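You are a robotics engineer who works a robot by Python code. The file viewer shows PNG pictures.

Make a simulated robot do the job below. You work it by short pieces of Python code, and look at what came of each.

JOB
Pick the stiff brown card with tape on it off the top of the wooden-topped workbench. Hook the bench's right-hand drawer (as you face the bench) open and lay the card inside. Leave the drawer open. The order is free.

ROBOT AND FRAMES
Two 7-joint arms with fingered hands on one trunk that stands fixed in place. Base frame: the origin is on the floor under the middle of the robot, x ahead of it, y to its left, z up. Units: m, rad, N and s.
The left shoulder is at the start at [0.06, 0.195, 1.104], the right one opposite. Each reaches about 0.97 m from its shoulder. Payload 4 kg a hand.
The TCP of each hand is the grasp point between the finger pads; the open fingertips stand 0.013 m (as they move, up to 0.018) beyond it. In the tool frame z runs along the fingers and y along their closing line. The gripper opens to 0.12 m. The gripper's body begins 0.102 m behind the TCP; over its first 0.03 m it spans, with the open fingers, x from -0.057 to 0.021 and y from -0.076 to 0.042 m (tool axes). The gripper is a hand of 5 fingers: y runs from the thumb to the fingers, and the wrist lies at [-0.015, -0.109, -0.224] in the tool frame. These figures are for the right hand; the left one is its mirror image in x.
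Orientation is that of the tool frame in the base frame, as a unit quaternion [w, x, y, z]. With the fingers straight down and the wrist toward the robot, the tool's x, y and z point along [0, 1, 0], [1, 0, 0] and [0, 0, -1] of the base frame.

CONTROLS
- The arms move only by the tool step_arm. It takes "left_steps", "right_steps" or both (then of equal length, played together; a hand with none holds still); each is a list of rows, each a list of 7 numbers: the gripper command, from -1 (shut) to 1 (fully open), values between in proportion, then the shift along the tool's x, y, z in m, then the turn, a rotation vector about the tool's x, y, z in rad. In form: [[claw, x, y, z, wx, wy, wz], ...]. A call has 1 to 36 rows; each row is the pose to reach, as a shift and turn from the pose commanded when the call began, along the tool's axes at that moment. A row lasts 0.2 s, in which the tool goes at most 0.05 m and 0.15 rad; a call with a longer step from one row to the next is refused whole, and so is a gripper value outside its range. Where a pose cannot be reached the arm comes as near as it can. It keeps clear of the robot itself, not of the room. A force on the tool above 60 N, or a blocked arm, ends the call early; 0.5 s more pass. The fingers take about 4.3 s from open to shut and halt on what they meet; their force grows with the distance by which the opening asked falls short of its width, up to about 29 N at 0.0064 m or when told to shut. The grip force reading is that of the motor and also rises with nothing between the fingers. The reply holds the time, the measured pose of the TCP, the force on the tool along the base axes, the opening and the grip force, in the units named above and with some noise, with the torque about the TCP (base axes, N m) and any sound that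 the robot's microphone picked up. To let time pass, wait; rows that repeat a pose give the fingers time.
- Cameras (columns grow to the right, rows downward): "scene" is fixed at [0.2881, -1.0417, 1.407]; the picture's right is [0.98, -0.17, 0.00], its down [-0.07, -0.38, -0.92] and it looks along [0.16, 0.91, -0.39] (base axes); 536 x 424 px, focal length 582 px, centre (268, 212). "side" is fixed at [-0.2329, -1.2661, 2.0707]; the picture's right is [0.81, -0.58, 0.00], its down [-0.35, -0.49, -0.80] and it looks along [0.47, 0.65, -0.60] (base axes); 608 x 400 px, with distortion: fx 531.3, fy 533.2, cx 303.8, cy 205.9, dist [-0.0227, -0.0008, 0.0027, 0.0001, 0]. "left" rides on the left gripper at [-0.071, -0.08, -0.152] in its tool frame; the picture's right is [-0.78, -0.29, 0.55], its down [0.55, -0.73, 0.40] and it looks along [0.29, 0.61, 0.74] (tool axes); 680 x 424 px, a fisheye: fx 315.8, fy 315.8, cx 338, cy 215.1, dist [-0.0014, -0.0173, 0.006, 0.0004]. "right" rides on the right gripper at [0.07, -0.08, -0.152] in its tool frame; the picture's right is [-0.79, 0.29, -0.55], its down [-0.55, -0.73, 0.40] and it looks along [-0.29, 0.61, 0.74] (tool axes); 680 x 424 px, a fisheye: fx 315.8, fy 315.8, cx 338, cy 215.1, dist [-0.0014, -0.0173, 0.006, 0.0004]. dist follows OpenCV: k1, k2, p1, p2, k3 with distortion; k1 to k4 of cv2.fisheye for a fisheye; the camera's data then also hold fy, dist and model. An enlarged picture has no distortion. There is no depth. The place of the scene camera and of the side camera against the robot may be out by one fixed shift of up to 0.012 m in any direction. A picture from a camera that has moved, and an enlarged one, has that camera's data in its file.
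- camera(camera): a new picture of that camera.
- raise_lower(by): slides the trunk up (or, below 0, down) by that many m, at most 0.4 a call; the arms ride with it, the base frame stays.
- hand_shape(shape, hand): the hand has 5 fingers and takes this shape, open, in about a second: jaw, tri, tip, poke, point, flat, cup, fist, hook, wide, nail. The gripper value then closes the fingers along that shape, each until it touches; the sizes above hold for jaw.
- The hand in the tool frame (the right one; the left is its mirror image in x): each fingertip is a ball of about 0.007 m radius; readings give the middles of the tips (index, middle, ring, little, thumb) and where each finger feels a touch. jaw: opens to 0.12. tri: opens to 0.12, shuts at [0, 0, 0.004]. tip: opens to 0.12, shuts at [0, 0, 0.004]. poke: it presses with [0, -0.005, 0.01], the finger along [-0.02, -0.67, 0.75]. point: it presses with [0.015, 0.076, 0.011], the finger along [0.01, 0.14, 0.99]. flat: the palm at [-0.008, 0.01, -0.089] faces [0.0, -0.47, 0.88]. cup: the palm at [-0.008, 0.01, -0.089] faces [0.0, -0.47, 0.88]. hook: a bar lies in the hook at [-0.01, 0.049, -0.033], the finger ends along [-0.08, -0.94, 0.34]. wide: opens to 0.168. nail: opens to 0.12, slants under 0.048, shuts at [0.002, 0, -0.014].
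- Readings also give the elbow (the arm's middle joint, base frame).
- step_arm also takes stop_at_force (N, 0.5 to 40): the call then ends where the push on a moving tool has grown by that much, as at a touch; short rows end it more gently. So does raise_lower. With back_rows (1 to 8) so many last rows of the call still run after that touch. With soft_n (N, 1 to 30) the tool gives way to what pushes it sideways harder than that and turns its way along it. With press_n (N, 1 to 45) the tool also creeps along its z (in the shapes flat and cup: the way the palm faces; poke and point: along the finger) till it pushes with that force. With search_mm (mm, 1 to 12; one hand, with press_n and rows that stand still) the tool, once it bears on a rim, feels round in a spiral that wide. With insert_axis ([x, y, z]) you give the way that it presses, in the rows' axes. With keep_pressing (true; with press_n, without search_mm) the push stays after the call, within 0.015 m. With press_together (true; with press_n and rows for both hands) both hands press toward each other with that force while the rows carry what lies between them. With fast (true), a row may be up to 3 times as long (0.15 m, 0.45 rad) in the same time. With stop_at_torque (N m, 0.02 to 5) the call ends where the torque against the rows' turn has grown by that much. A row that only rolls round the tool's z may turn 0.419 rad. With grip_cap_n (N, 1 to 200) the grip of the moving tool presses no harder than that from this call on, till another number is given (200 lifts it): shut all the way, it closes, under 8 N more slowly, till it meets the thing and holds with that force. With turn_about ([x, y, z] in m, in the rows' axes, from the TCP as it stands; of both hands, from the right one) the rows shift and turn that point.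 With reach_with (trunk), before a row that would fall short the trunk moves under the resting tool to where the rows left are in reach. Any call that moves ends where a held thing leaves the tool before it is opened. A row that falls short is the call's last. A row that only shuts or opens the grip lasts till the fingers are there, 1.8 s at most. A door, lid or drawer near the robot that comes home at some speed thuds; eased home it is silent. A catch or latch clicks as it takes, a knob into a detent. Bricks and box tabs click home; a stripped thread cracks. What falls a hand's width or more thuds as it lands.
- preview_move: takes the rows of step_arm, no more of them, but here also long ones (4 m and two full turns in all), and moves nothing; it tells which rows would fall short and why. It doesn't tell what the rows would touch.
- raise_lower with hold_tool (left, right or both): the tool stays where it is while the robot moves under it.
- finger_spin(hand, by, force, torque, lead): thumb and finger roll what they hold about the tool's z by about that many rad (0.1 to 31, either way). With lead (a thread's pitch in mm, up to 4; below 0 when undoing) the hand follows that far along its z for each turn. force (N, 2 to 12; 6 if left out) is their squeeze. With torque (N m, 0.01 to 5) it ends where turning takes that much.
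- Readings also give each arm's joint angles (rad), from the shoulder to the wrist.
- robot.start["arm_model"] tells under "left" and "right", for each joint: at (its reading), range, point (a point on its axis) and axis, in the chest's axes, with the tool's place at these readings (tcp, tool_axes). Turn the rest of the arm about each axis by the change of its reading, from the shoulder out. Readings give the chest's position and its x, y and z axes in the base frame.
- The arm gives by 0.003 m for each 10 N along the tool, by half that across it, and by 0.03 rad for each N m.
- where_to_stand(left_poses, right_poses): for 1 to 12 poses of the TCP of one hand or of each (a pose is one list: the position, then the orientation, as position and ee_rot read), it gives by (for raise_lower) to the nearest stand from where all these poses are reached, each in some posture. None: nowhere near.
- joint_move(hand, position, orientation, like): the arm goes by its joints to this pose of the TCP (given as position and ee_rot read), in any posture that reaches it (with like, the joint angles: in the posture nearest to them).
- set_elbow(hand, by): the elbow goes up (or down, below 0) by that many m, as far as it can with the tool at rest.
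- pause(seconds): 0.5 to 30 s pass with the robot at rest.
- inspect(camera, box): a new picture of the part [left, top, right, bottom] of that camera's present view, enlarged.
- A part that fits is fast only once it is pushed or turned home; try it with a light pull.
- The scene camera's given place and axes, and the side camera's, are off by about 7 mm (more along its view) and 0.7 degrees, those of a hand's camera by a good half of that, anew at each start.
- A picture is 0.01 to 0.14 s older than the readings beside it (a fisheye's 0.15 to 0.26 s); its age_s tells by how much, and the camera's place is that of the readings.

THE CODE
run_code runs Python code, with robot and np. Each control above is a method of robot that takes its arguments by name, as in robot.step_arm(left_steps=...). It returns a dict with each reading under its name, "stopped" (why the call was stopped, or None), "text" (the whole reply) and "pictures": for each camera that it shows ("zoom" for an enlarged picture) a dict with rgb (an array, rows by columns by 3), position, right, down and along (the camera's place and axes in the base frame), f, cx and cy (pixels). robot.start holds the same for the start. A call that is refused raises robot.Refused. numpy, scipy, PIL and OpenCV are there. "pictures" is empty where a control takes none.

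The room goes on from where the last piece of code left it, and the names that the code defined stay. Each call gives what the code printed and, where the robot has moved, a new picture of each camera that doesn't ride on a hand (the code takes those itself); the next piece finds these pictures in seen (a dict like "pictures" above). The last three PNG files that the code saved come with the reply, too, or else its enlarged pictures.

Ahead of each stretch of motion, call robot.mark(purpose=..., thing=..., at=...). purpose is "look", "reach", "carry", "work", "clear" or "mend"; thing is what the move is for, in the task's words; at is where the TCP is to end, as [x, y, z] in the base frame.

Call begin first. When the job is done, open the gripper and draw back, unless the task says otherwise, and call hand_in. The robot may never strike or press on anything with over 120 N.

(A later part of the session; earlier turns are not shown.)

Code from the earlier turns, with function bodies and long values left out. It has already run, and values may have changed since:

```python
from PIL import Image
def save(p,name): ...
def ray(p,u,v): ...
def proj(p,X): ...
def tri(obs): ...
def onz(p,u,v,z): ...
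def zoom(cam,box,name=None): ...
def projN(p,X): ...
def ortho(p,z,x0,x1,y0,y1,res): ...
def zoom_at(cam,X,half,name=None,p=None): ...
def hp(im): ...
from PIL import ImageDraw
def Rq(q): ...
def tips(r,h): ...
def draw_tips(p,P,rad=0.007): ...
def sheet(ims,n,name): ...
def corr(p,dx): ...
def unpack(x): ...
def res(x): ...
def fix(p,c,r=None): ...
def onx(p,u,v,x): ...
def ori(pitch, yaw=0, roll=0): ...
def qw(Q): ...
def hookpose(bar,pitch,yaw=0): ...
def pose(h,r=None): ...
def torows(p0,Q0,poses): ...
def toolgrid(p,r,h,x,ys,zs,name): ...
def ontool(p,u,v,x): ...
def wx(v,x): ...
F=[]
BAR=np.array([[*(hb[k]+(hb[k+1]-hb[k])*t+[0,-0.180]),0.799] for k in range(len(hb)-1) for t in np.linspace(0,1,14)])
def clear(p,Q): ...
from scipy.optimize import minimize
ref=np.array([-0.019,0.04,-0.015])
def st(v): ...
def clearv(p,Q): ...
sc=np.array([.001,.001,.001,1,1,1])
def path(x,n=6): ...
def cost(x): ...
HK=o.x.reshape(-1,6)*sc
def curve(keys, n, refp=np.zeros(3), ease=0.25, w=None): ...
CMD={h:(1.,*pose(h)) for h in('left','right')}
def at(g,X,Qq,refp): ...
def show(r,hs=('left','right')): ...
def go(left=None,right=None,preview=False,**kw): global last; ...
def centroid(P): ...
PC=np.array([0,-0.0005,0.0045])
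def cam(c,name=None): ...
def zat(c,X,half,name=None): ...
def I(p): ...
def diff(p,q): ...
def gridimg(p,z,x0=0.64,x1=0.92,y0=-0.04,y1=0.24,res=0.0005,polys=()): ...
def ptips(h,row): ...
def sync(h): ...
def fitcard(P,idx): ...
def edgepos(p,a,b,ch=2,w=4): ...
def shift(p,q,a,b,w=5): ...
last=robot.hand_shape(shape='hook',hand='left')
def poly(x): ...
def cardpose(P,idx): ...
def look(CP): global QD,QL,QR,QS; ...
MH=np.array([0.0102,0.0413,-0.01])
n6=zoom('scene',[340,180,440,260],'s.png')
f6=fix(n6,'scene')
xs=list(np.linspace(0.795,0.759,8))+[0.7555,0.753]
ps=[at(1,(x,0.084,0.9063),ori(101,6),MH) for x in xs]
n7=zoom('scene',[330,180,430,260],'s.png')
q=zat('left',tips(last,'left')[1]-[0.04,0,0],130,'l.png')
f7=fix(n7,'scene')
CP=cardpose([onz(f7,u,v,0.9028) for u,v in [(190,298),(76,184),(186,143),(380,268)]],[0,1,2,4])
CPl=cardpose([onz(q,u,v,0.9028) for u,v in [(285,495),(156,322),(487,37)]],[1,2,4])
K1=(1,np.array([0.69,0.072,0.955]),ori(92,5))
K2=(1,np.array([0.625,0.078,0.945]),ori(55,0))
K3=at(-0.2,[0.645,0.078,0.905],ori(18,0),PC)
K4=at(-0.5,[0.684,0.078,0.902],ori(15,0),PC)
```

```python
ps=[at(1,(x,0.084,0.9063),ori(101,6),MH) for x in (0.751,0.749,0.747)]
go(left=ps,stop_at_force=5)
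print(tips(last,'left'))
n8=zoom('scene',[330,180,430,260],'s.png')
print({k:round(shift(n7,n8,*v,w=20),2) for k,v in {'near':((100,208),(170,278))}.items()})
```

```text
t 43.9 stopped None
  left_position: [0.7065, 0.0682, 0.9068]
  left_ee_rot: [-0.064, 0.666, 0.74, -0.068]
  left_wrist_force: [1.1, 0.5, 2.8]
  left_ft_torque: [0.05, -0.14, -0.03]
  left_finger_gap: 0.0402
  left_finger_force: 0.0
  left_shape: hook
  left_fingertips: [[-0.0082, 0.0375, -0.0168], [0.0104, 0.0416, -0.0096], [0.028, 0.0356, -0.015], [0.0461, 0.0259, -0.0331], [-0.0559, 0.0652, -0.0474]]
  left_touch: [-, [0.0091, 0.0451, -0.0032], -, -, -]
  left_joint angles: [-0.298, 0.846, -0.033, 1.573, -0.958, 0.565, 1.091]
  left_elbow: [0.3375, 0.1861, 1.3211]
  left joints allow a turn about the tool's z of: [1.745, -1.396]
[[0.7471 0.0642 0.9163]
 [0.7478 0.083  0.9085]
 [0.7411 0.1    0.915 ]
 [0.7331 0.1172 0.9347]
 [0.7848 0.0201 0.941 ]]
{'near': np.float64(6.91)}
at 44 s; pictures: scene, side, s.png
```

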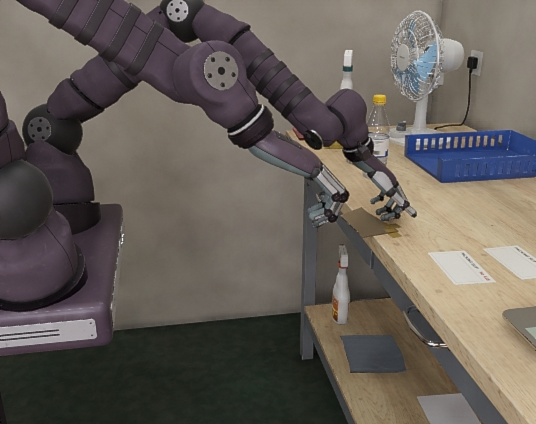

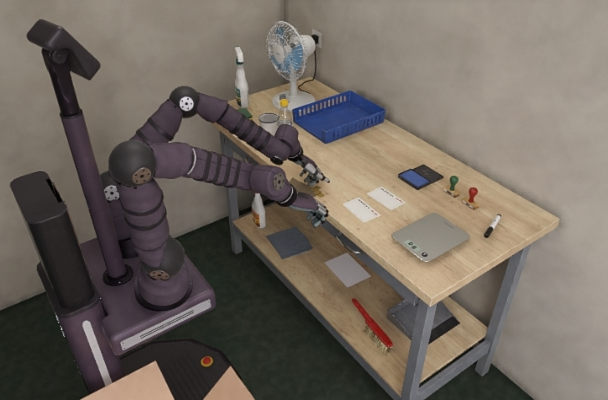

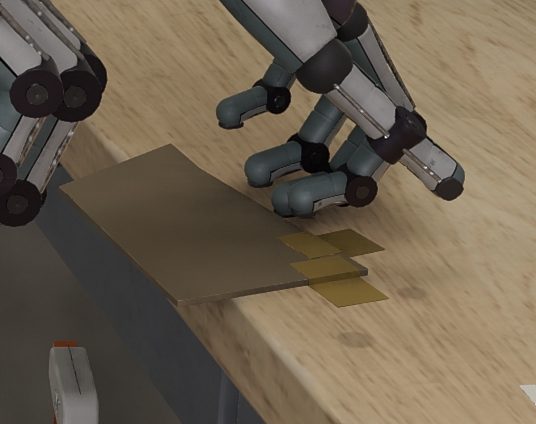

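```python
f8=fix(n8,'scene')
CP=cardpose([onz(f8,u,v,0.9028) for u,v in [(177,300),(60,186),(170,144),(367,269)]],[0,1,2,4]); print(CP,np.degrees(CP[2]),poly(CP))
PC=np.array([0,0,0.004])
robot.mark(purpose='reach',thing='the stiff brown card with tape on it',at=[0.679,0.075,0.9025])
g,p,Qq=CMD['left']
keys=[CMD['left'],(1,p+[0.004,0,0.012],Qq),(1,np.array([0.692,0.071,0.942]),ori(88,5)),(1,np.array([0.635,0.074,0.932]),ori(50,2)),at(1,[0.624,0.075,0.902],ori(14,0),PC)]
ps=curve(keys,18,w=[0.9,2,4.4,4.2],ease=0.2)
HT=np.array(last['left_fingertips'])
for g,p,Qq in ps: X=p+Qq.apply(HT); print(p,X[1],X[:,2].min().round(4))
go(left=ps,preview=True)
go(left=ps)
last=robot.hand_shape(shape='tri',hand='left'); show(last,['left'])
n9=zoom('scene',[330,180,430,260],'s.png'); cam('left','l.png');
```

```text
[0.7037 0.0723 0.326 ] 18.677296599565505 [[0.6717 0.002 ]
 [0.6605 0.1207]
 [0.7227 0.1599]
 [0.7264 0.1297]
 [0.7555 0.0173]]
[0.7067 0.0694 0.9059] [0.7481 0.0842 0.9073] 0.9073
[0.7088 0.0694 0.9103] [0.7501 0.0842 0.9118] 0.9118
[0.7098 0.0694 0.9177] [0.7511 0.0842 0.9192] 0.9192
[0.7049 0.0699 0.9303] [0.7461 0.0845 0.9345] 0.9345
[0.6957 0.0707 0.9407] [0.7363 0.0848 0.9498] 0.9498
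[0.6867 0.0714 0.9418] [0.7262 0.0851 0.9554] 0.9554
[0.6755 0.072  0.9409] [0.7133 0.0852 0.9589] 0.9589
[0.6631 0.0726 0.9393] [0.6986 0.0853 0.9618] 0.9618
[0.6512 0.0732 0.9371] [0.6837 0.0853 0.964 ] 0.964
[0.6412 0.0737 0.9346] [0.6702 0.0853 0.9655] 0.9655
[0.6348 0.074  0.9319] [0.6599 0.0853 0.9661] 0.9661
[0.6305 0.0743 0.9284] [0.6514 0.0853 0.9654] 0.9647
[0.6266 0.0745 0.9237] [0.6431 0.0853 0.963 ] 0.9613
[0.6234 0.0748 0.918 ] [0.6352 0.0853 0.9591] 0.9564
[0.6212 0.0749 0.9118] [0.6282 0.0854 0.9539] 0.9484
[0.6203 0.075  0.907 ] [0.6239 0.0854 0.9495] 0.9417
[0.6201 0.075  0.904 ] [0.6216 0.0854 0.9466] 0.9375
[0.6201 0.075  0.903 ] [0.6209 0.0854 0.9457] 0.9361
every row is in reach
left fingertips at the last pose, as now bent (base frame): [[0.613, 0.067, 0.944], [0.621, 0.085, 0.945], [0.614, 0.103, 0.941], [0.594, 0.121, 0.936], [0.59, 0.019, 0.978]]
t 49.5 stopped None
  left_position: [0.6206, 0.0743, 0.9029]
  left_ee_rot: [0.434, 0.557, 0.558, 0.436]
  left_wrist_force: [-0.5, -0.2, -0.7]
  left_ft_torque: [0.0, -0.01, 0.02]
  left_finger_gap: 0.0402
  left_finger_force: 0.0
  left_shape: hook
  left_fingertips: [[-0.0082, 0.0375, -0.0168], [0.0114, 0.0421, -0.0098], [0.028, 0.0356, -0.015], [0.0461, 0.0259, -0.0331], [-0.0559, 0.0652, -0.0474]]
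  left_joint angles: [-1.025, 1.696, -0.717, 1.948, 0.983, -1.641, 0.457]
  left_elbow: [0.2621, -0.0993, 1.1331]
  left joints allow a turn about the tool's z of: [2.094, -5.236]
t 50.4 stopped None
  left_position: [0.6207, 0.0742, 0.9029]
  left_ee_rot: [0.436, 0.556, 0.557, 0.436]
  left_wrist_force: [-0.1, 0.5, -0.1]
  left_ft_torque: [0.0, -0.02, 0.01]
  left_finger_gap: 0.1125
  left_finger_force: 0.1
  left_shape: tri
  left_fingertips: [[-0.0088, 0.0666, 0.0042], [0.0089, 0.0665, 0.0053], [0.0243, -0.0102, -0.0636], [0.0379, -0.0096, -0.0702], [-0.0063, -0.0607, 0.0044]]
  left_joint angles: [-1.025, 1.696, -0.717, 1.948, 0.983, -1.641, 0.457]
  left_elbow: [0.2627, -0.0967, 1.1324]
at 51 s; pictures: scene, side, s.png, l.png
```

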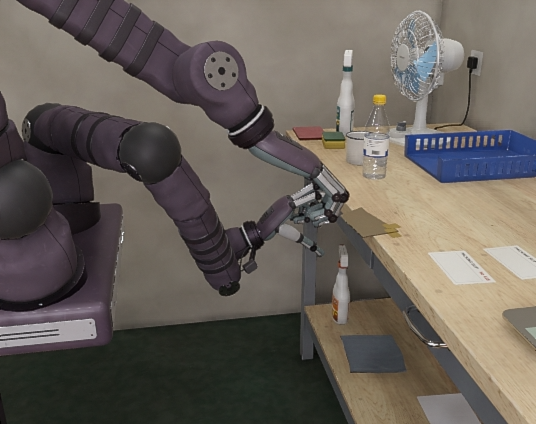

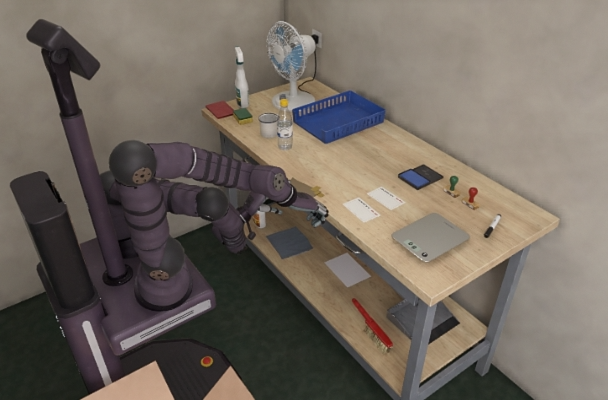

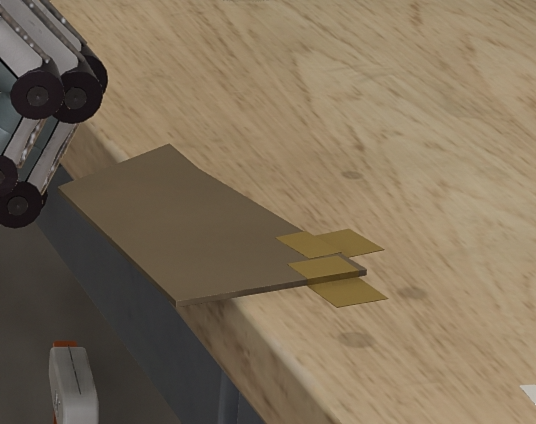

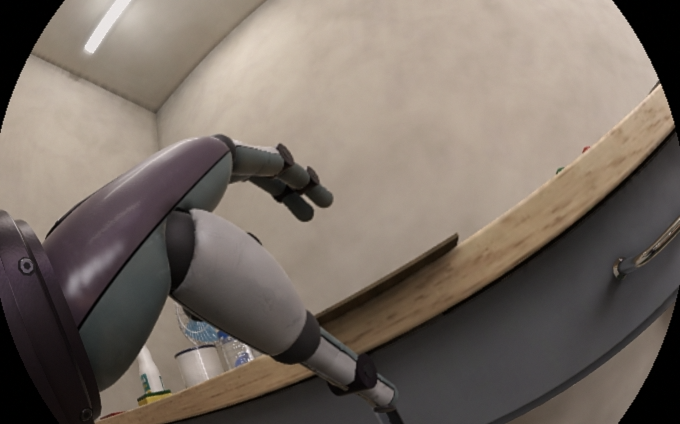

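```python
tg=at(-0.6,[0.683,0.074,0.902],ori(14,0),PC)
ps=[(-0.6,p,Qq) for g,p,Qq in curve([CMD['left'],tg],17)]
go(left=ps)
print(tips(last,'left'))
q=zat('scene',[0.69,0.074,0.902],30); draw_tips(q,tips(last,'left')).save('s.png')
q=zat('left',[0.685,0.074,0.902],70,'l.png')
```

```text
t 59.8 stopped None
  left_position: [0.6796, 0.0741, 0.9033]
  left_ee_rot: [0.436, 0.557, 0.557, 0.435]
  left_wrist_force: [-0.4, -0.3, 0.0]
  left_ft_torque: [0.03, 0.01, 0.01]
  left_finger_gap: 0.024
  left_finger_force: 0.0
  left_shape: tri
  left_fingertips: [[-0.0081, 0.0183, 0.0042], [0.0088, 0.0187, 0.0051], [0.0238, -0.0097, -0.0657], [0.037, -0.0102, -0.0735], [-0.0003, -0.0198, 0.0032]]
  left_joint angles: [-0.953, 1.705, -0.792, 1.791, 0.918, -1.541, 0.403]
  left_elbow: [0.2821, -0.0815, 1.1262]
  left joints allow a turn about the tool's z of: [2.793, -5.236]
[[0.6881 0.066  0.9201]
 [0.6891 0.0829 0.9202]
 [0.6135 0.098  0.9097]
 [0.6058 0.1112 0.9111]
 [0.6779 0.0738 0.8833]]
at 60 s; pictures: scene, side, s.png, l.png
```

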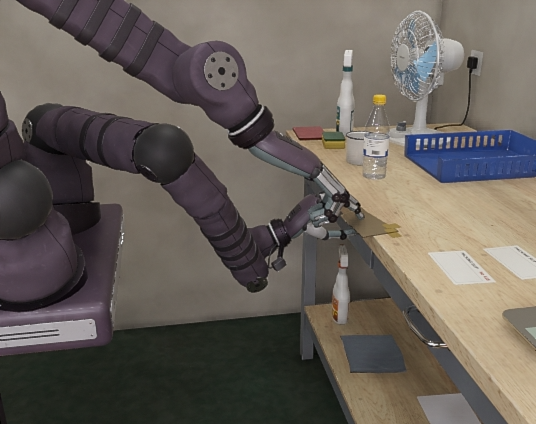

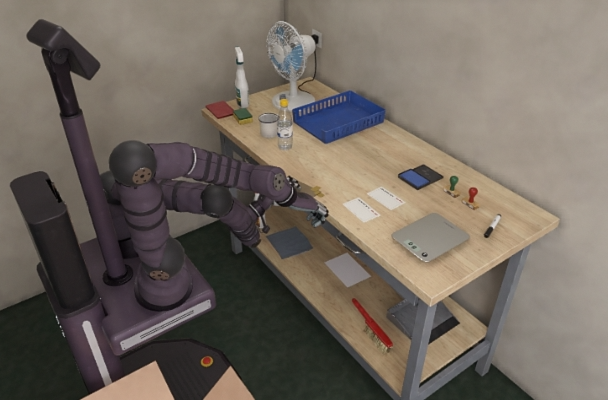

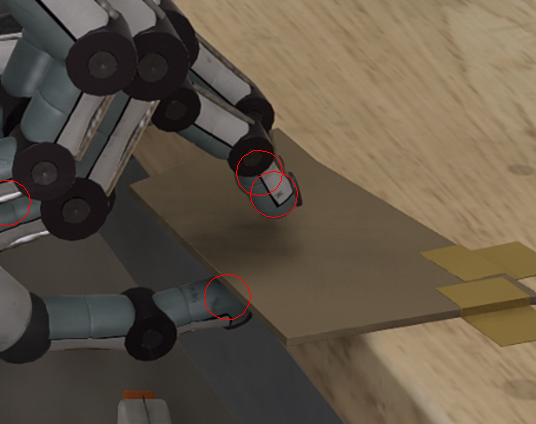

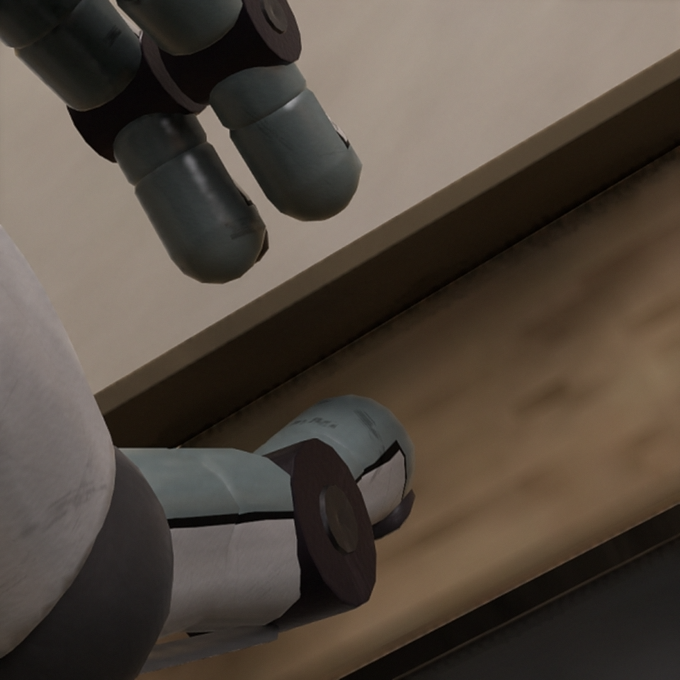

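```python
tg=at(-1,[0.6845,0.074,0.9022],ori(14,0),PC)
go(left=[tg]*2,grip_cap_n=10)
print(tips(last,'left'))
q=zat('scene',[0.70,0.074,0.902],38); draw_tips(q,tips(last,'left')).save('s.png')
q=zat('left',[0.685,0.074,0.902],70,'l.png')
```

```text
t 60.7 stopped None
  left_position: [0.6799, 0.0742, 0.9041]
  left_ee_rot: [0.436, 0.557, 0.557, 0.436]
  left_wrist_force: [-0.3, 0.3, 0.2]
  left_ft_torque: [-0.01, -0.02, 0.0]
  left_finger_gap: 0.0045
  left_finger_force: 0.1
  left_shape: tri
  left_fingertips: [[-0.0082, 0.008, 0.0051], [0.0091, 0.0067, 0.0053], [0.0238, -0.0097, -0.0657], [0.037, -0.0102, -0.0735], [-0.0003, -0.0114, 0.0036]]
  left_touch: [-, [0.0088, 0.0012, 0.0061], -, -, [-0.0004, -0.0029, 0.0026]]
  left_joint angles: [-0.951, 1.703, -0.794, 1.789, 0.916, -1.539, 0.403]
  left_elbow: [0.2805, -0.0817, 1.1254]
  left joints allow a turn about the tool's z of: [2.967, -5.236]
[[0.6868 0.066  0.9106]
 [0.6867 0.0833 0.9093]
 [0.6138 0.098  0.9105]
 [0.6061 0.1112 0.9118]
 [0.6807 0.0739 0.8922]]
at 61 s; pictures: scene, side, s.png, l.png
```

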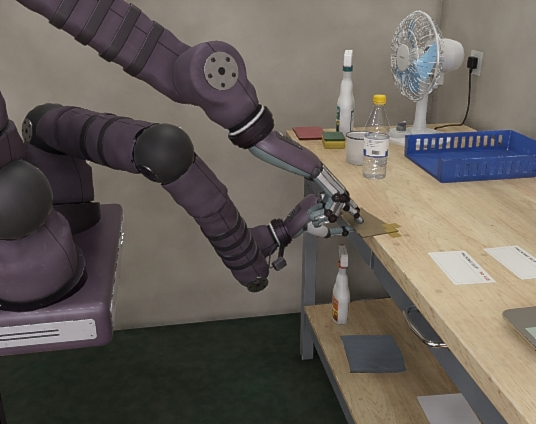

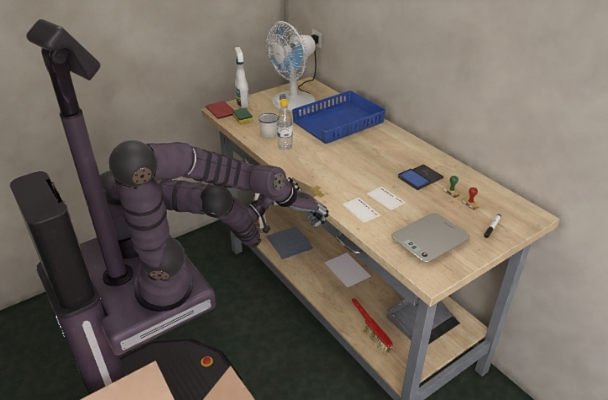

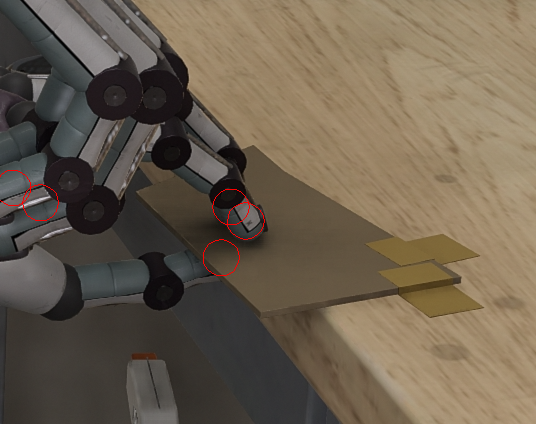

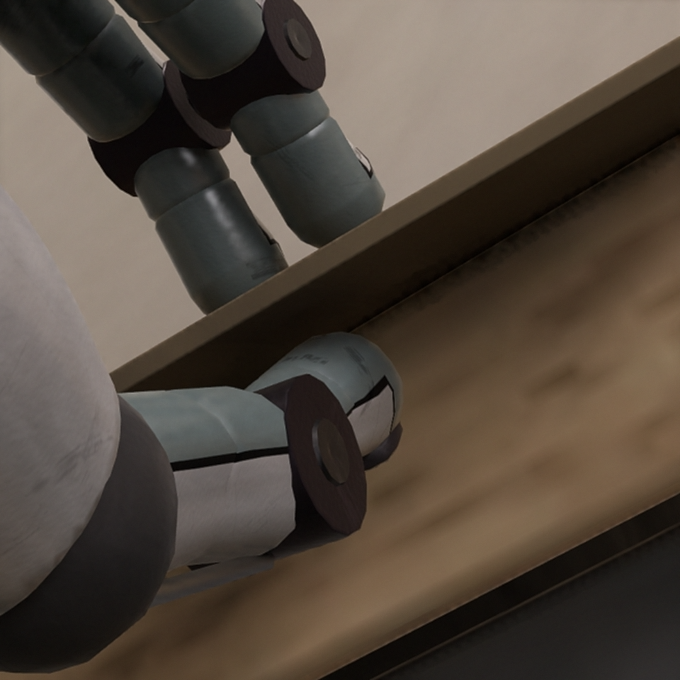

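```python
go(left=[tg]*4)
print(tips(last,'left'))
q=zat('scene',[0.70,0.074,0.902],38); draw_tips(q,tips(last,'left')).save('s.png')
q=zat('left',[0.685,0.074,0.902],70,'l.png')
```

```text
t 62.2 stopped None
  left_position: [0.6801, 0.074, 0.9043]
  left_ee_rot: [0.436, 0.556, 0.557, 0.436]
  left_wrist_force: [0.7, -0.2, 1.2]
  left_mean force: [0.45, 0.19, 0.51]
  left_ft_torque: [0.02, -0.06, -0.03]
  left_finger_gap: 0.0003
  left_finger_force: 10.3
  left_shape: tri
  left_fingertips: [[-0.0076, 0.0048, 0.0048], [0.0089, 0.0054, 0.0054], [0.0241, -0.008, -0.0783], [0.0365, -0.0084, -0.0841], [0.0006, -0.0091, 0.0036]]
  left_touch: [[-0.0078, 0.0004, 0.0054], [0.0085, 0.0014, 0.0067], -, -, [-0.0003, -0.0027, 0.0019]]
  left_joint angles: [-0.951, 1.705, -0.794, 1.787, 0.916, -1.541, 0.403]
  left_elbow: [0.2831, -0.0769, 1.1261]
  left joints allow a turn about the tool's z of: [2.967, -5.236]
[[0.6859 0.0664 0.9078]
 [0.6866 0.0829 0.9082]
 [0.6021 0.098  0.9152]
 [0.5964 0.1104 0.9162]
 [0.6814 0.0746 0.8946]]
at 62 s; pictures: scene, side, s.png, l.png
```

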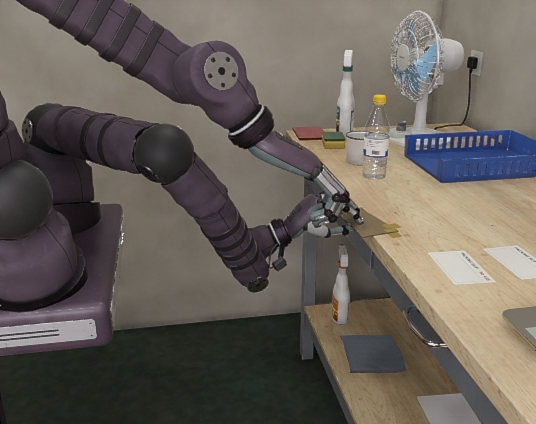

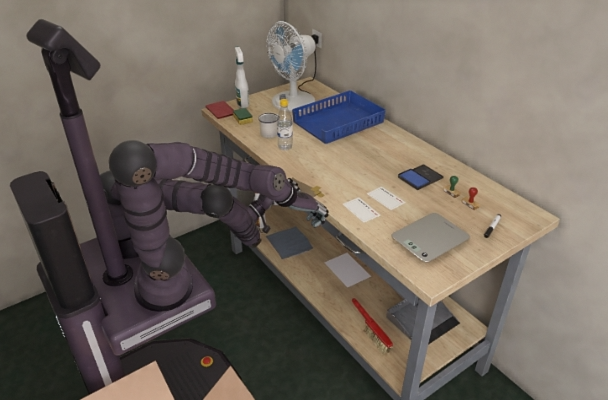

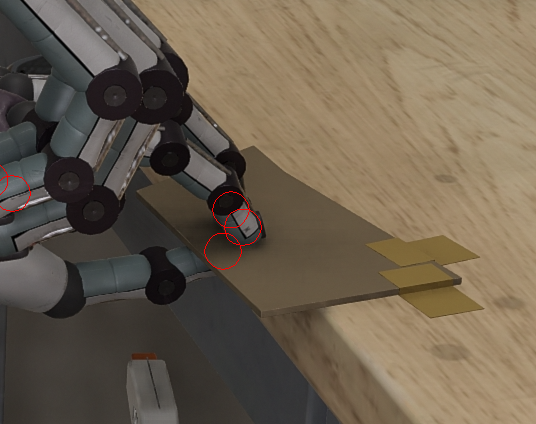

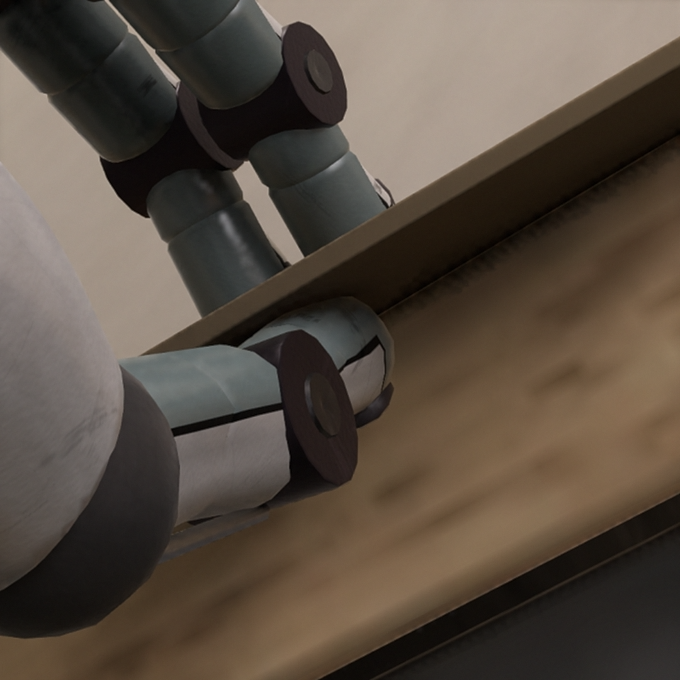

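```python
Wt=at(-1,[0.745,0.11,1.01],ori(48,-35),PC)
robot.mark(purpose='carry',thing='the stiff brown card with tape on it',at=list(map(float,Wt[1])))
keys=[CMD['left'],at(-1,[0.686,0.074,0.917],ori(15,0),PC),at(-1,[0.705,0.08,0.955],ori(22,-6),PC),Wt]
ps=curve(keys,14,PC,w=[1.5,1.8,5],ease=0.25)
go(left=ps,preview=True)
go(left=ps)
cam('left','l.png'); q=zat('scene',[0.76,0.10,0.99],60,'s.png')
```

```text
every row is in reach
left fingertips at the last pose, as now bent (base frame): [[0.744, 0.101, 1.013], [0.754, 0.114, 1.013], [0.709, 0.164, 1.066], [0.713, 0.177, 1.07], [0.739, 0.114, 1.005]]
t 65.5 stopped None
  left_position: [0.7431, 0.1133, 1.013]
  left_ee_rot: [0.316, 0.828, 0.432, 0.165]
  left_wrist_force: [0.0, -0.2, -0.4]
  left_ft_torque: [-0.01, 0.02, -0.02]
  left_finger_gap: 0.0002
  left_finger_force: 9.8
  left_shape: tri
  left_fingertips: [[-0.0076, 0.0048, 0.0048], [0.0092, 0.0052, 0.0043], [0.0253, -0.006, -0.0796], [0.0381, -0.0064, -0.0843], [0.0, -0.0079, 0.0023]]
  left_touch: [[-0.0081, 0.0003, 0.0049], [0.0083, 0.0, 0.0042], -, -, [0.0008, -0.0028, 0.0031]]
  left_joint angles: [-0.798, 1.381, -1.342, 1.881, -0.487, -1.466, 1.009]
  left_elbow: [0.3271, 0.0044, 1.2385]
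  left joints allow a turn about the tool's z of: [4.712, -3.84]
at 66 s; pictures: scene, side, l.png, s.png
```

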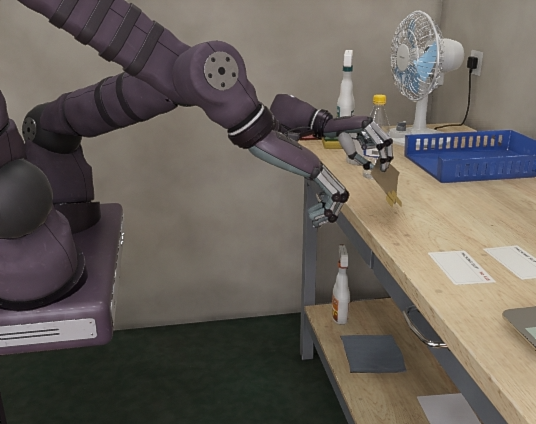

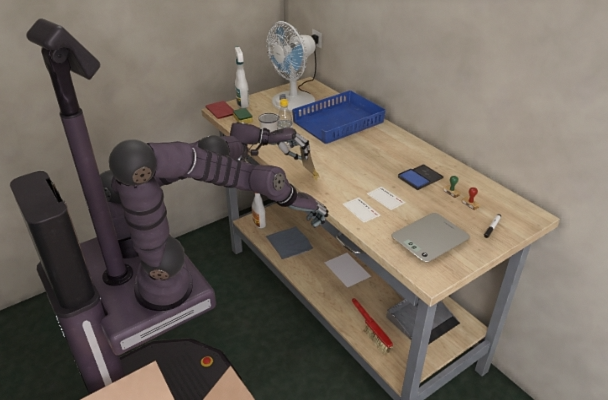

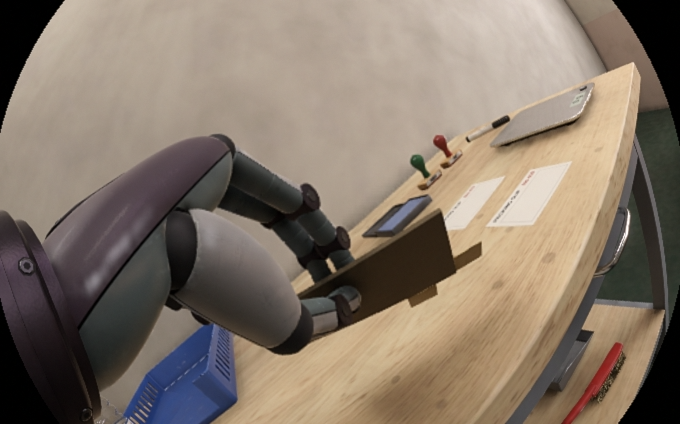

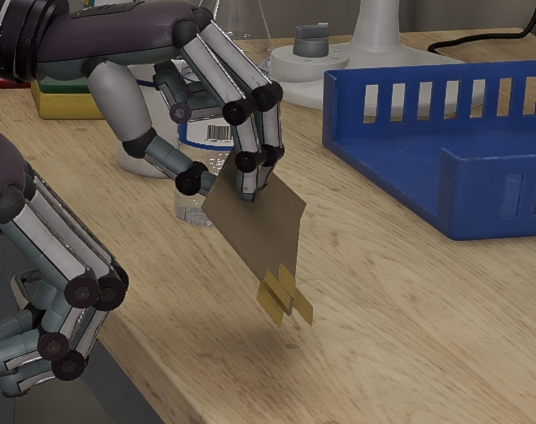

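```python
sync('right')
pre=(1.,*st([0.66,-0.1807,0.8227,3,7.9,-6.1]))
mid=(1.,*st([0.565,-0.225,0.915,42,6,-3]))
psA=curve([CMD['right'],mid,pre],16,ref,ease=0.25)
ent=[(1.,*st(v)) for v in HK]
pull=[(1.,*st(HK[-1]-[d,0,0,0,0,0])) for d in (0.05,0.1,0.15,0.2,0.22,0.24,0.26,0.28,0.30)]
go(right=psA+ent+pull,preview=True)
```

```text
cmd [ 0.4551 -0.2661  1.0609] meas [ 0.4556 -0.2664  1.0596] drot [-0.0013 -0.0014  0.0015]
every row is in reach
right fingertips at the last pose, as now bent (base frame): [[0.43, -0.154, 0.791], [0.443, -0.169, 0.793], [0.441, -0.189, 0.79], [0.426, -0.212, 0.787], [0.397, -0.111, 0.824]]
at 66 s; pictures: scene, side
```

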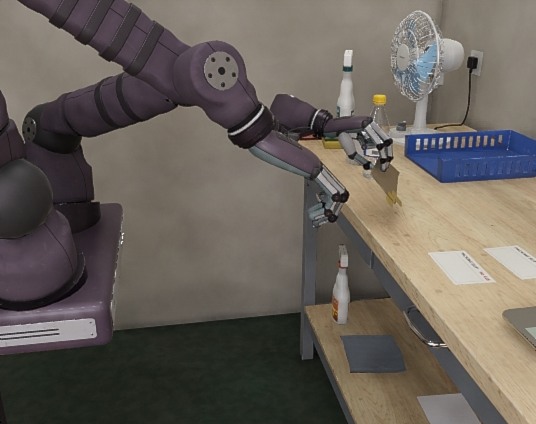

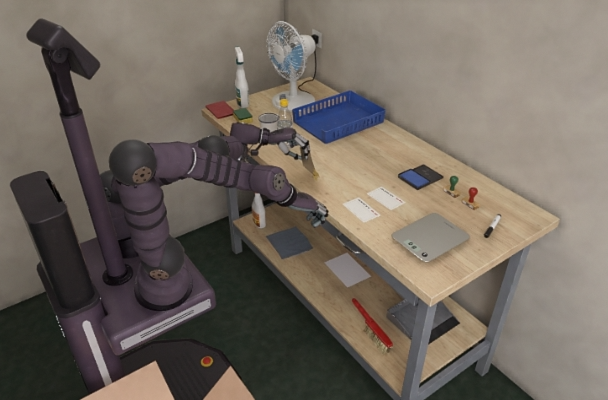

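```python
robot.mark(purpose='reach',thing="the bench's right-hand drawer",at=list(map(float,st(HK[-1])[0])))
psA=curve([CMD['right'],mid,(1.,*st([0.645,-0.184,0.829,8,7.9,-6.1])),(1.,*st(HK[0]))],17,ref,ease=0.25)
print(min(clear(p,Qq).min() for g,p,Qq in psA))
go(right=psA)
print(tips(last,'right'),last['left_finger_force'],last['left_position'])
q=zat('scene',[0.70,-0.18,0.825],50); im=draw_tips(q,tips(last,'right')); d=ImageDraw.Draw(im); d.line([tuple(proj(q,X)) for X in BAR],fill=(0,255,0)); im.save('s.png')
q=zat('right',[0.71,-0.18,0.815],120); im=draw_tips(q,tips(last,'right')); d=ImageDraw.Draw(im); d.line([tuple(proj(q,X)) for X in BAR],fill=(0,255,0)); d.line([tuple(proj(q,[0.695,y,0.865])) for y in (-0.26,-0.1)],fill=(0,255,255)); im.save('r.png')
```

```text
0.020094457204300156
t 71.6 stopped None
  right_position: [0.6906, -0.1639, 0.7801]
  right_ee_rot: [0.479, 0.449, 0.571, 0.493]
  right_wrist_force: [0.4, 0.1, 0.6]
  right_ft_torque: [-0.04, -0.02, -0.03]
  right_finger_gap: 0.0402
  right_finger_force: 0.0
  right_shape: hook
  right_fingertips: [[0.0075, 0.0373, -0.0165], [-0.01, 0.0409, -0.0094], [-0.0283, 0.0353, -0.0151], [-0.0453, 0.0243, -0.0324], [0.0572, 0.0656, -0.0474]]
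  right_joint angles: [1.215, 1.969, 0.902, 1.656, -1.78, -1.093, -0.833]
  right_elbow: [0.1988, -0.4063, 0.8555]
  right joints allow a turn about the tool's z of: [4.887, -2.793]
[[ 0.6747 -0.1546  0.8173]
 [ 0.6843 -0.1705  0.8223]
 [ 0.681  -0.1899  0.8189]
 [ 0.6658 -0.2101  0.8107]
 [ 0.6385 -0.1066  0.8419]] 9.9 [0.7434, 0.1134, 1.0131]
at 72 s; pictures: scene, side, s.png, r.png
```

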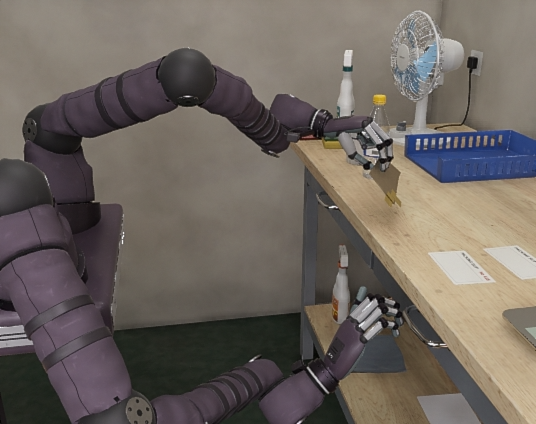

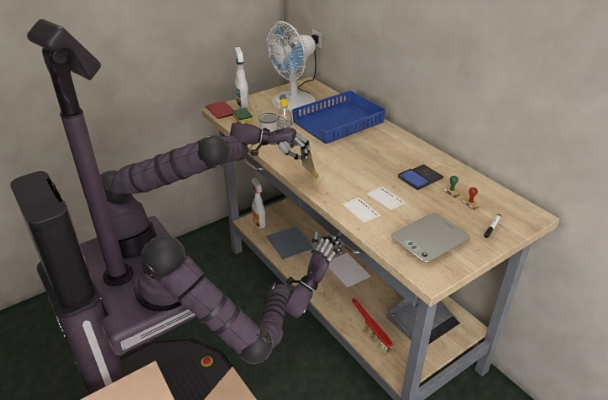

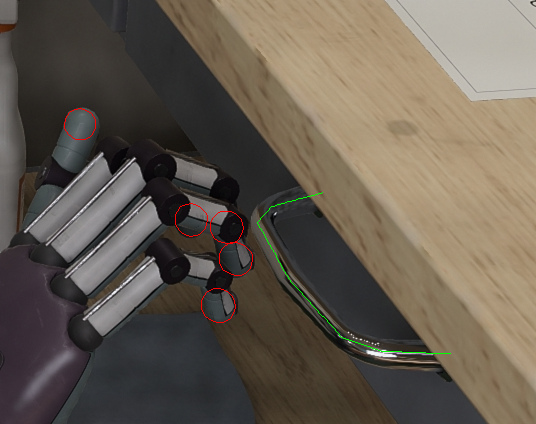

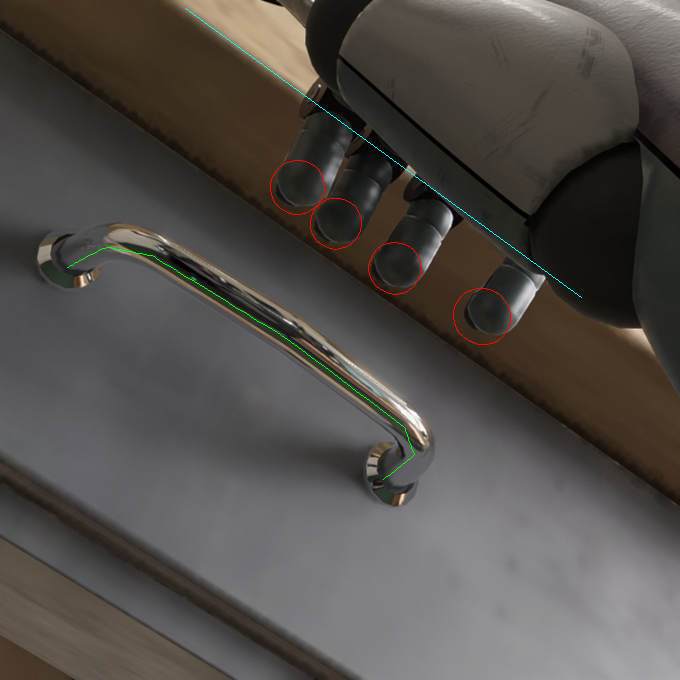

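```python
k3=zat('scene',[0.655,-0.185,0.838],32); k4=zat('side',[0.66,-0.18,0.835],22)
P,Q=CMD['right'][1:]
ims=[]
for q in (k3,k4):
    im=I(q).resize((q['rgb'].shape[1]*2,q['rgb'].shape[0]*2),Image.LANCZOS); d=ImageDraw.Draw(im)
    for f in F: d.line([tuple(2*proj(q,P+Q.apply(v))) for v in f],fill=(255,255,0))
    ims.append(im)
ims[0].save('k3.png'); ims[1].save('k4.png')
```

```text
at 72 s; pictures: k3.png, k4.png
```

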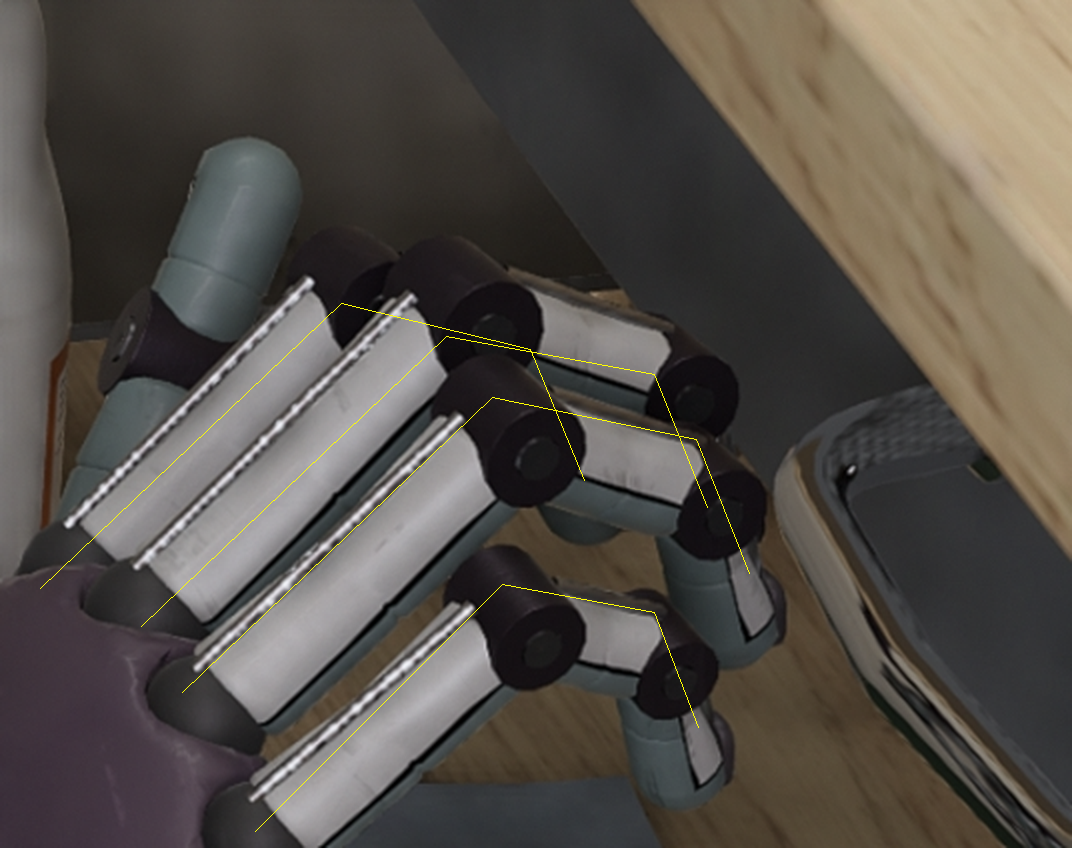

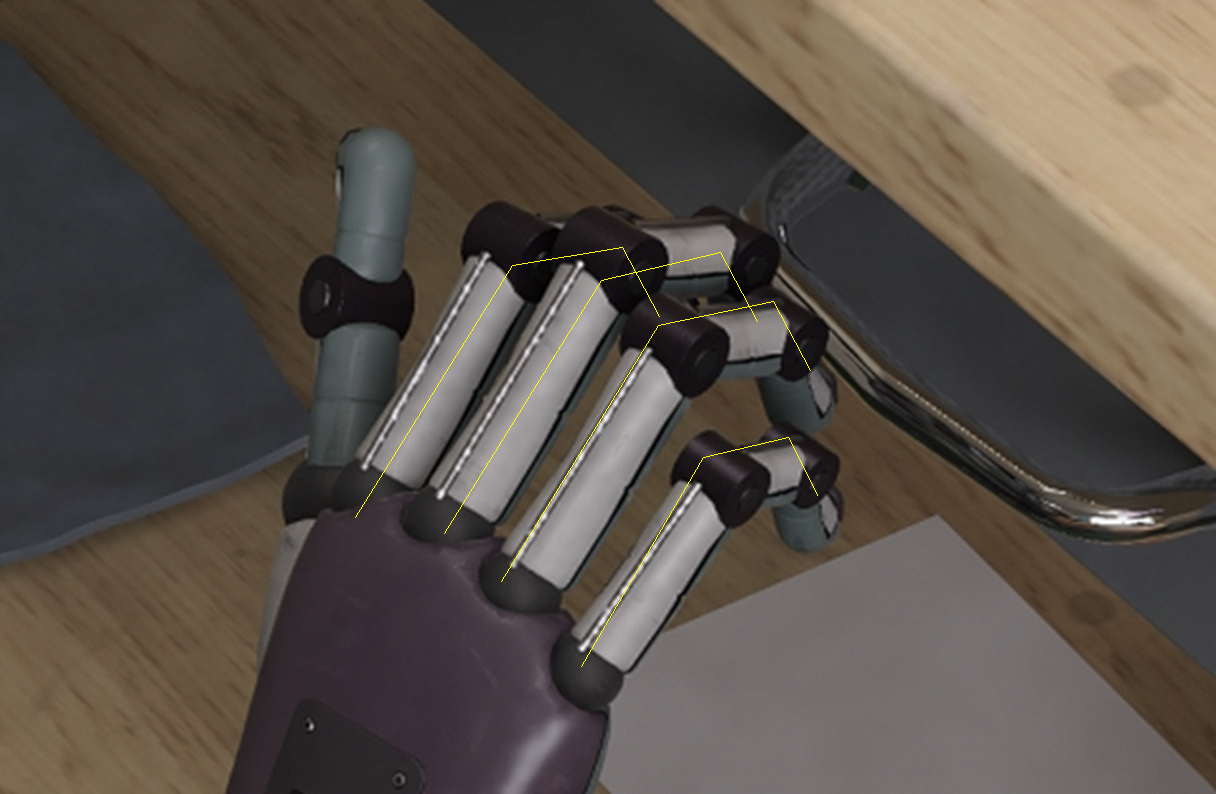

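```python
T=np.array(last['right_fingertips'])
J={k:ontool(k3,u/2,v/2,x) for k,(u,v,x) in dict(iP=(357,290,0.008),iM=(72,563,0.008),mP=(494,336,-0.018),mD=(694,402,-0.0175),mM=(143,605,-0.01),rP=(537,457,-0.036),rD=(725,517,-0.0355),rM=(203,700,-0.028),lP=(541,646,-0.0535),lD=(681,679,-0.053),lM=(258,825,-0.046)).items()}
print(J)
F=[[J['iM'],J['iP'],wx(J['mD']+T[0]-T[1],0.008),T[0]],[J['mM'],wx(J['mP'],-.01),wx(J['mD'],-.01),T[1]],[J['rM'],wx(J['rP'],-.028),wx(J['rD'],-.028),T[2]],[J['lM'],wx(J['lP'],-.046),wx(J['lD'],-.046),T[3]]]
HP=np.array([f[k]+(f[k+1]-f[k])*t for f in F for k in range(3) for t in np.linspace(0,1,9)]+[T[4]+(np.array([0.01,-0.02,-0.11])-T[4])*t for t in np.linspace(0,1,9)])
BAR[:,2]=0.7995
def cost(x):
    pa=path(x,5); c=np.concatenate([clearv(*st(v)) for v in pa])*1000
    K=x.reshape(-1,6)
    p,Qq=st(pa[-1]); Tt=p+Qq.apply(T[:4])
    e=np.sum(np.maximum(Tt[:3,2]-0.794,0)**2)*1e6+np.sum(np.maximum(0.727-Tt[:,0],0)**2)*1e6+np.sum((K[0]-HK[0]/sc)**2)+0.05*max(18-K[-1,3],0)**2
    e+=0.001*np.sum(np.diff(K[:,3:],axis=0)**2)+0.0006*np.sum(np.diff(K[:,:3],axis=0)**2)+0.0002*np.sum(K[:,4:]**2)
    return np.log(np.sum(np.exp(-2*c)))/2+e
x0=(HK/sc).copy(); x0[1:,5]-=5; x0[1:,4]+=3
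o=minimize(cost,x0.ravel(),method='L-BFGS-B',options=dict(maxiter=90,eps=1e-3))
print(o.x.reshape(-1,6).round(1))
for v in path(o.x,3): print(v.round(3),clear(*st(v)))
```

```text
{'iP': array([ 0.008 ,  0.0724, -0.0553]), 'iM': array([ 0.008 ,  0.0367, -0.0965]), 'mP': array([-0.018 ,  0.076 , -0.0486]), 'mD': array([-0.0175,  0.062 , -0.0165]), 'mM': array([-0.01  ,  0.0387, -0.0947]), 'rP': array([-0.036 ,  0.0666, -0.0513]), 'rD': array([-0.0355,  0.0537, -0.0215]), 'rM': array([-0.028 ,  0.0332, -0.0944]), 'lP': array([-0.0535,  0.0485, -0.059 ]), 'lD': array([-0.053 ,  0.0404, -0.0372]), 'lM': array([-0.046 ,  0.024 , -0.0948])}
[[ 680.  -180.7  822.7    3.     7.9   -6.1]
 [ 702.9 -181.3  825.6   -0.5    9.6  -10. ]
 [ 725.8 -182.   825.8   -4.3   13.2  -16. ]
 [ 740.1 -182.2  817.     3.7   17.8  -14.6]
 [ 741.7 -182.4  796.6   17.9   20.5  -11. ]]
[ 0.68  -0.181  0.823  3.015  7.9   -6.126] [0.0228 0.0197 0.0626]
[ 0.688 -0.181  0.824  1.829  8.451 -7.426] [0.018  0.0154 0.0551]
[ 0.695 -0.181  0.825  0.644  9.002 -8.725] [0.0138 0.012  0.0476]
[  0.703  -0.181   0.826  -0.542   9.553 -10.025] [0.0113 0.0088 0.0401]
[  0.711  -0.181   0.826  -1.794  10.76  -12.018] [0.0071 0.0069 0.0327]
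[  0.718  -0.182   0.826  -3.045  11.966 -14.011] [0.0043 0.0056 0.0253]
[  0.726  -0.182   0.826  -4.297  13.173 -16.004] [0.0043 0.0043 0.0179]
[  0.731  -0.182   0.823  -1.621  14.726 -15.549] [0.0035 0.0036 0.0133]
[  0.735  -0.182   0.82    1.056  16.279 -15.094] [0.0043 0.0046 0.0088]
[  0.74   -0.182   0.817   3.732  17.832 -14.638] [0.0065 0.0059 0.0042]
[  0.741  -0.182   0.81    8.439  18.737 -13.433] [0.0042 0.01   0.0038]
[  0.741  -0.182   0.803  13.146  19.643 -12.227] [0.0034 0.0143 0.0034]
[  0.742  -0.182   0.797  17.852  20.548 -11.022] [0.0032 0.0189 0.0031]
at 72 s; pictures: none, as the robot has not moved
```

```python
HK=o.x.reshape(-1,6)*sc
ent=[(1.,*st(v)) for v in path(o.x,3)[1:]]
pull=[(1.,*st(HK[-1]-[d,0,0,0,0,0])) for d in (0.05,0.1,0.15,0.2,0.22,0.24,0.26,0.28,0.30)]
t=robot.preview_move(right_steps=torows(*CMD['right'][1:],ent+pull))['text']; print(t)
if t.startswith('every'):
    go(right=ent,stop_at_force=6)
    print(tips(last,'right'))
    q=zat('scene',[0.70,-0.18,0.815],45,'s.png'); q=zat('right',[0.72,-0.18,0.805],110,'r.png')
```

```text
every row is in reach
right fingertips at the last pose, as now bent (base frame): [[0.429, -0.159, 0.79], [0.444, -0.172, 0.794], [0.443, -0.192, 0.794], [0.431, -0.216, 0.794], [0.392, -0.114, 0.816]]
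t 76.0 stopped None
  right_position: [0.739, -0.1724, 0.7505]
  right_ee_rot: [0.397, 0.413, 0.695, 0.436]
  right_wrist_force: [-0.3, 0.2, 0.5]
  right_ft_torque: [0.05, 0.01, 0.03]
  right_finger_gap: 0.0402
  right_finger_force: 0.1
  right_shape: hook
  right_fingertips: [[0.0075, 0.0373, -0.0165], [-0.01, 0.0409, -0.0094], [-0.0283, 0.0353, -0.0151], [-0.0453, 0.0243, -0.0324], [0.0572, 0.0656, -0.0474]]
  right_joint angles: [1.007, 1.682, 0.777, 1.573, -1.524, -0.967, -0.674]
  right_elbow: [0.2683, -0.4326, 0.9496]
  right joints allow a turn about the tool's z of: [5.411, -6.283]
[[ 0.7299 -0.1597  0.7889]
 [ 0.7432 -0.1728  0.7934]
 [ 0.743  -0.1927  0.7935]
 [ 0.7306 -0.2162  0.7917]
 [ 0.6911 -0.1147  0.8152]]
at 76 s; pictures: scene, side, s.png, r.png
```

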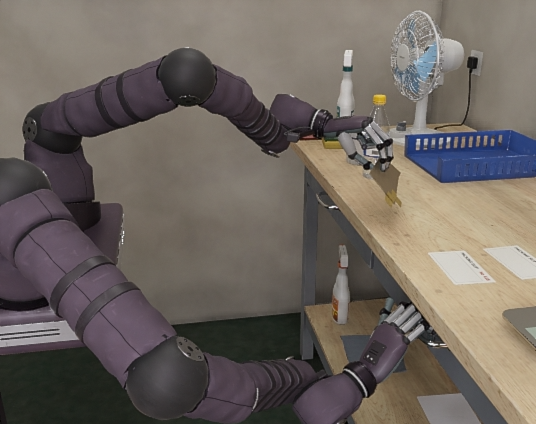

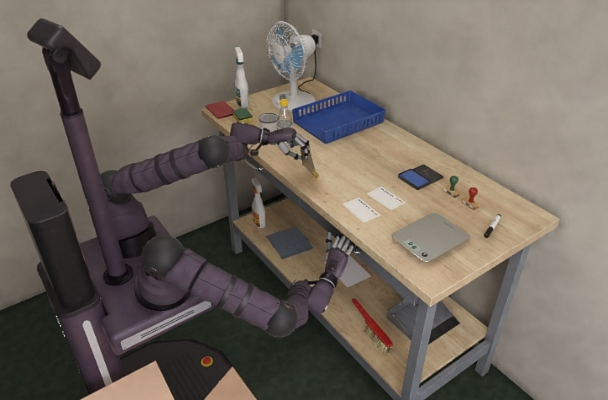

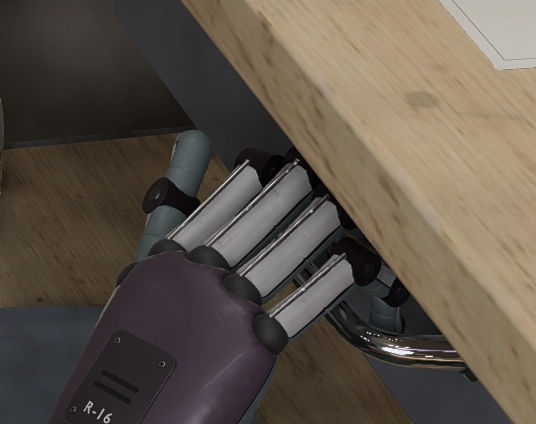

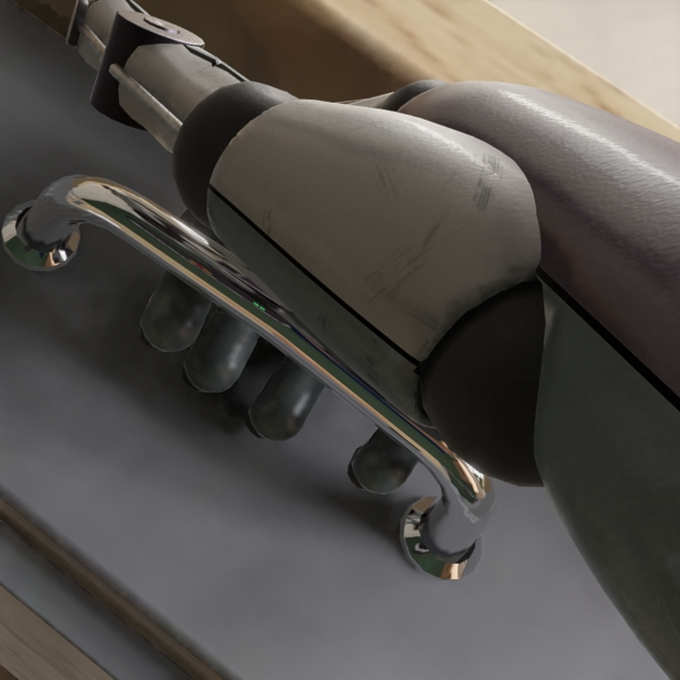

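```python
V=HK[-1]+[-0.003,0,-0.006,5,0,1]
print(clear(*st(V)))
robot.mark(purpose='work',thing="the bench's right-hand drawer",at=list(map(float,st(V-[0.28,0,0,0,0,0])[0])))
pull=[(1.,*st(V-[d,0,0,0,0,0])) for d in (0,0.05,0.1,0.15,0.2,0.22,0.24,0.26,0.28,0.30)]
go(right=pull,preview=True)
ps=[(1.,*st((HK[-1]+V)/2))]+[(1.,*st(V-[d,0,0,0,0,0])) for d in np.linspace(0,0.04,9)]
go(right=ps,stop_at_force=28)
print(tips(last,'right'))
q=zat('scene',[0.68,-0.18,0.815],60,'s.png'); q=zat('right',[0.68,-0.18,0.805],110,'r.png')
```

```text
[0.    0.023 0.006]
every row is in reach
right fingertips at the last pose, as now bent (base frame): [[0.426, -0.158, 0.784], [0.441, -0.172, 0.788], [0.44, -0.192, 0.788], [0.427, -0.216, 0.789], [0.392, -0.113, 0.814]]
t 78.6 stopped None
  right_position: [0.6949, -0.1735, 0.7454]
  right_ee_rot: [0.371, 0.435, 0.711, 0.41]
  right_wrist_force: [5.1, -1.3, 1.1]
  right_ft_torque: [0.03, 0.29, -0.06]
  right_finger_gap: 0.0397
  right_finger_force: 0.0
  right_shape: hook
  right_fingertips: [[0.0074, 0.0373, -0.017], [-0.01, 0.0409, -0.0094], [-0.0283, 0.0353, -0.0151], [-0.0453, 0.0243, -0.0324], [0.0572, 0.0656, -0.0474]]
  right_touch: [[0.0107, 0.0492, -0.0262], -, -, [-0.0459, 0.032, -0.0403], -]
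  right_joint angles: [1.101, 1.613, 0.763, 1.787, -1.389, -0.922, -0.824]
  right_elbow: [0.2418, -0.4622, 0.9604]
  right joints allow a turn about the tool's z of: [5.411, -6.283]
[[ 0.689  -0.1604  0.7845]
 [ 0.7029 -0.1735  0.7878]
 [ 0.7025 -0.1934  0.7881]
 [ 0.6896 -0.2168  0.7877]
 [ 0.6538 -0.1143  0.8135]]
at 79 s; pictures: scene, side, s.png, r.png
```

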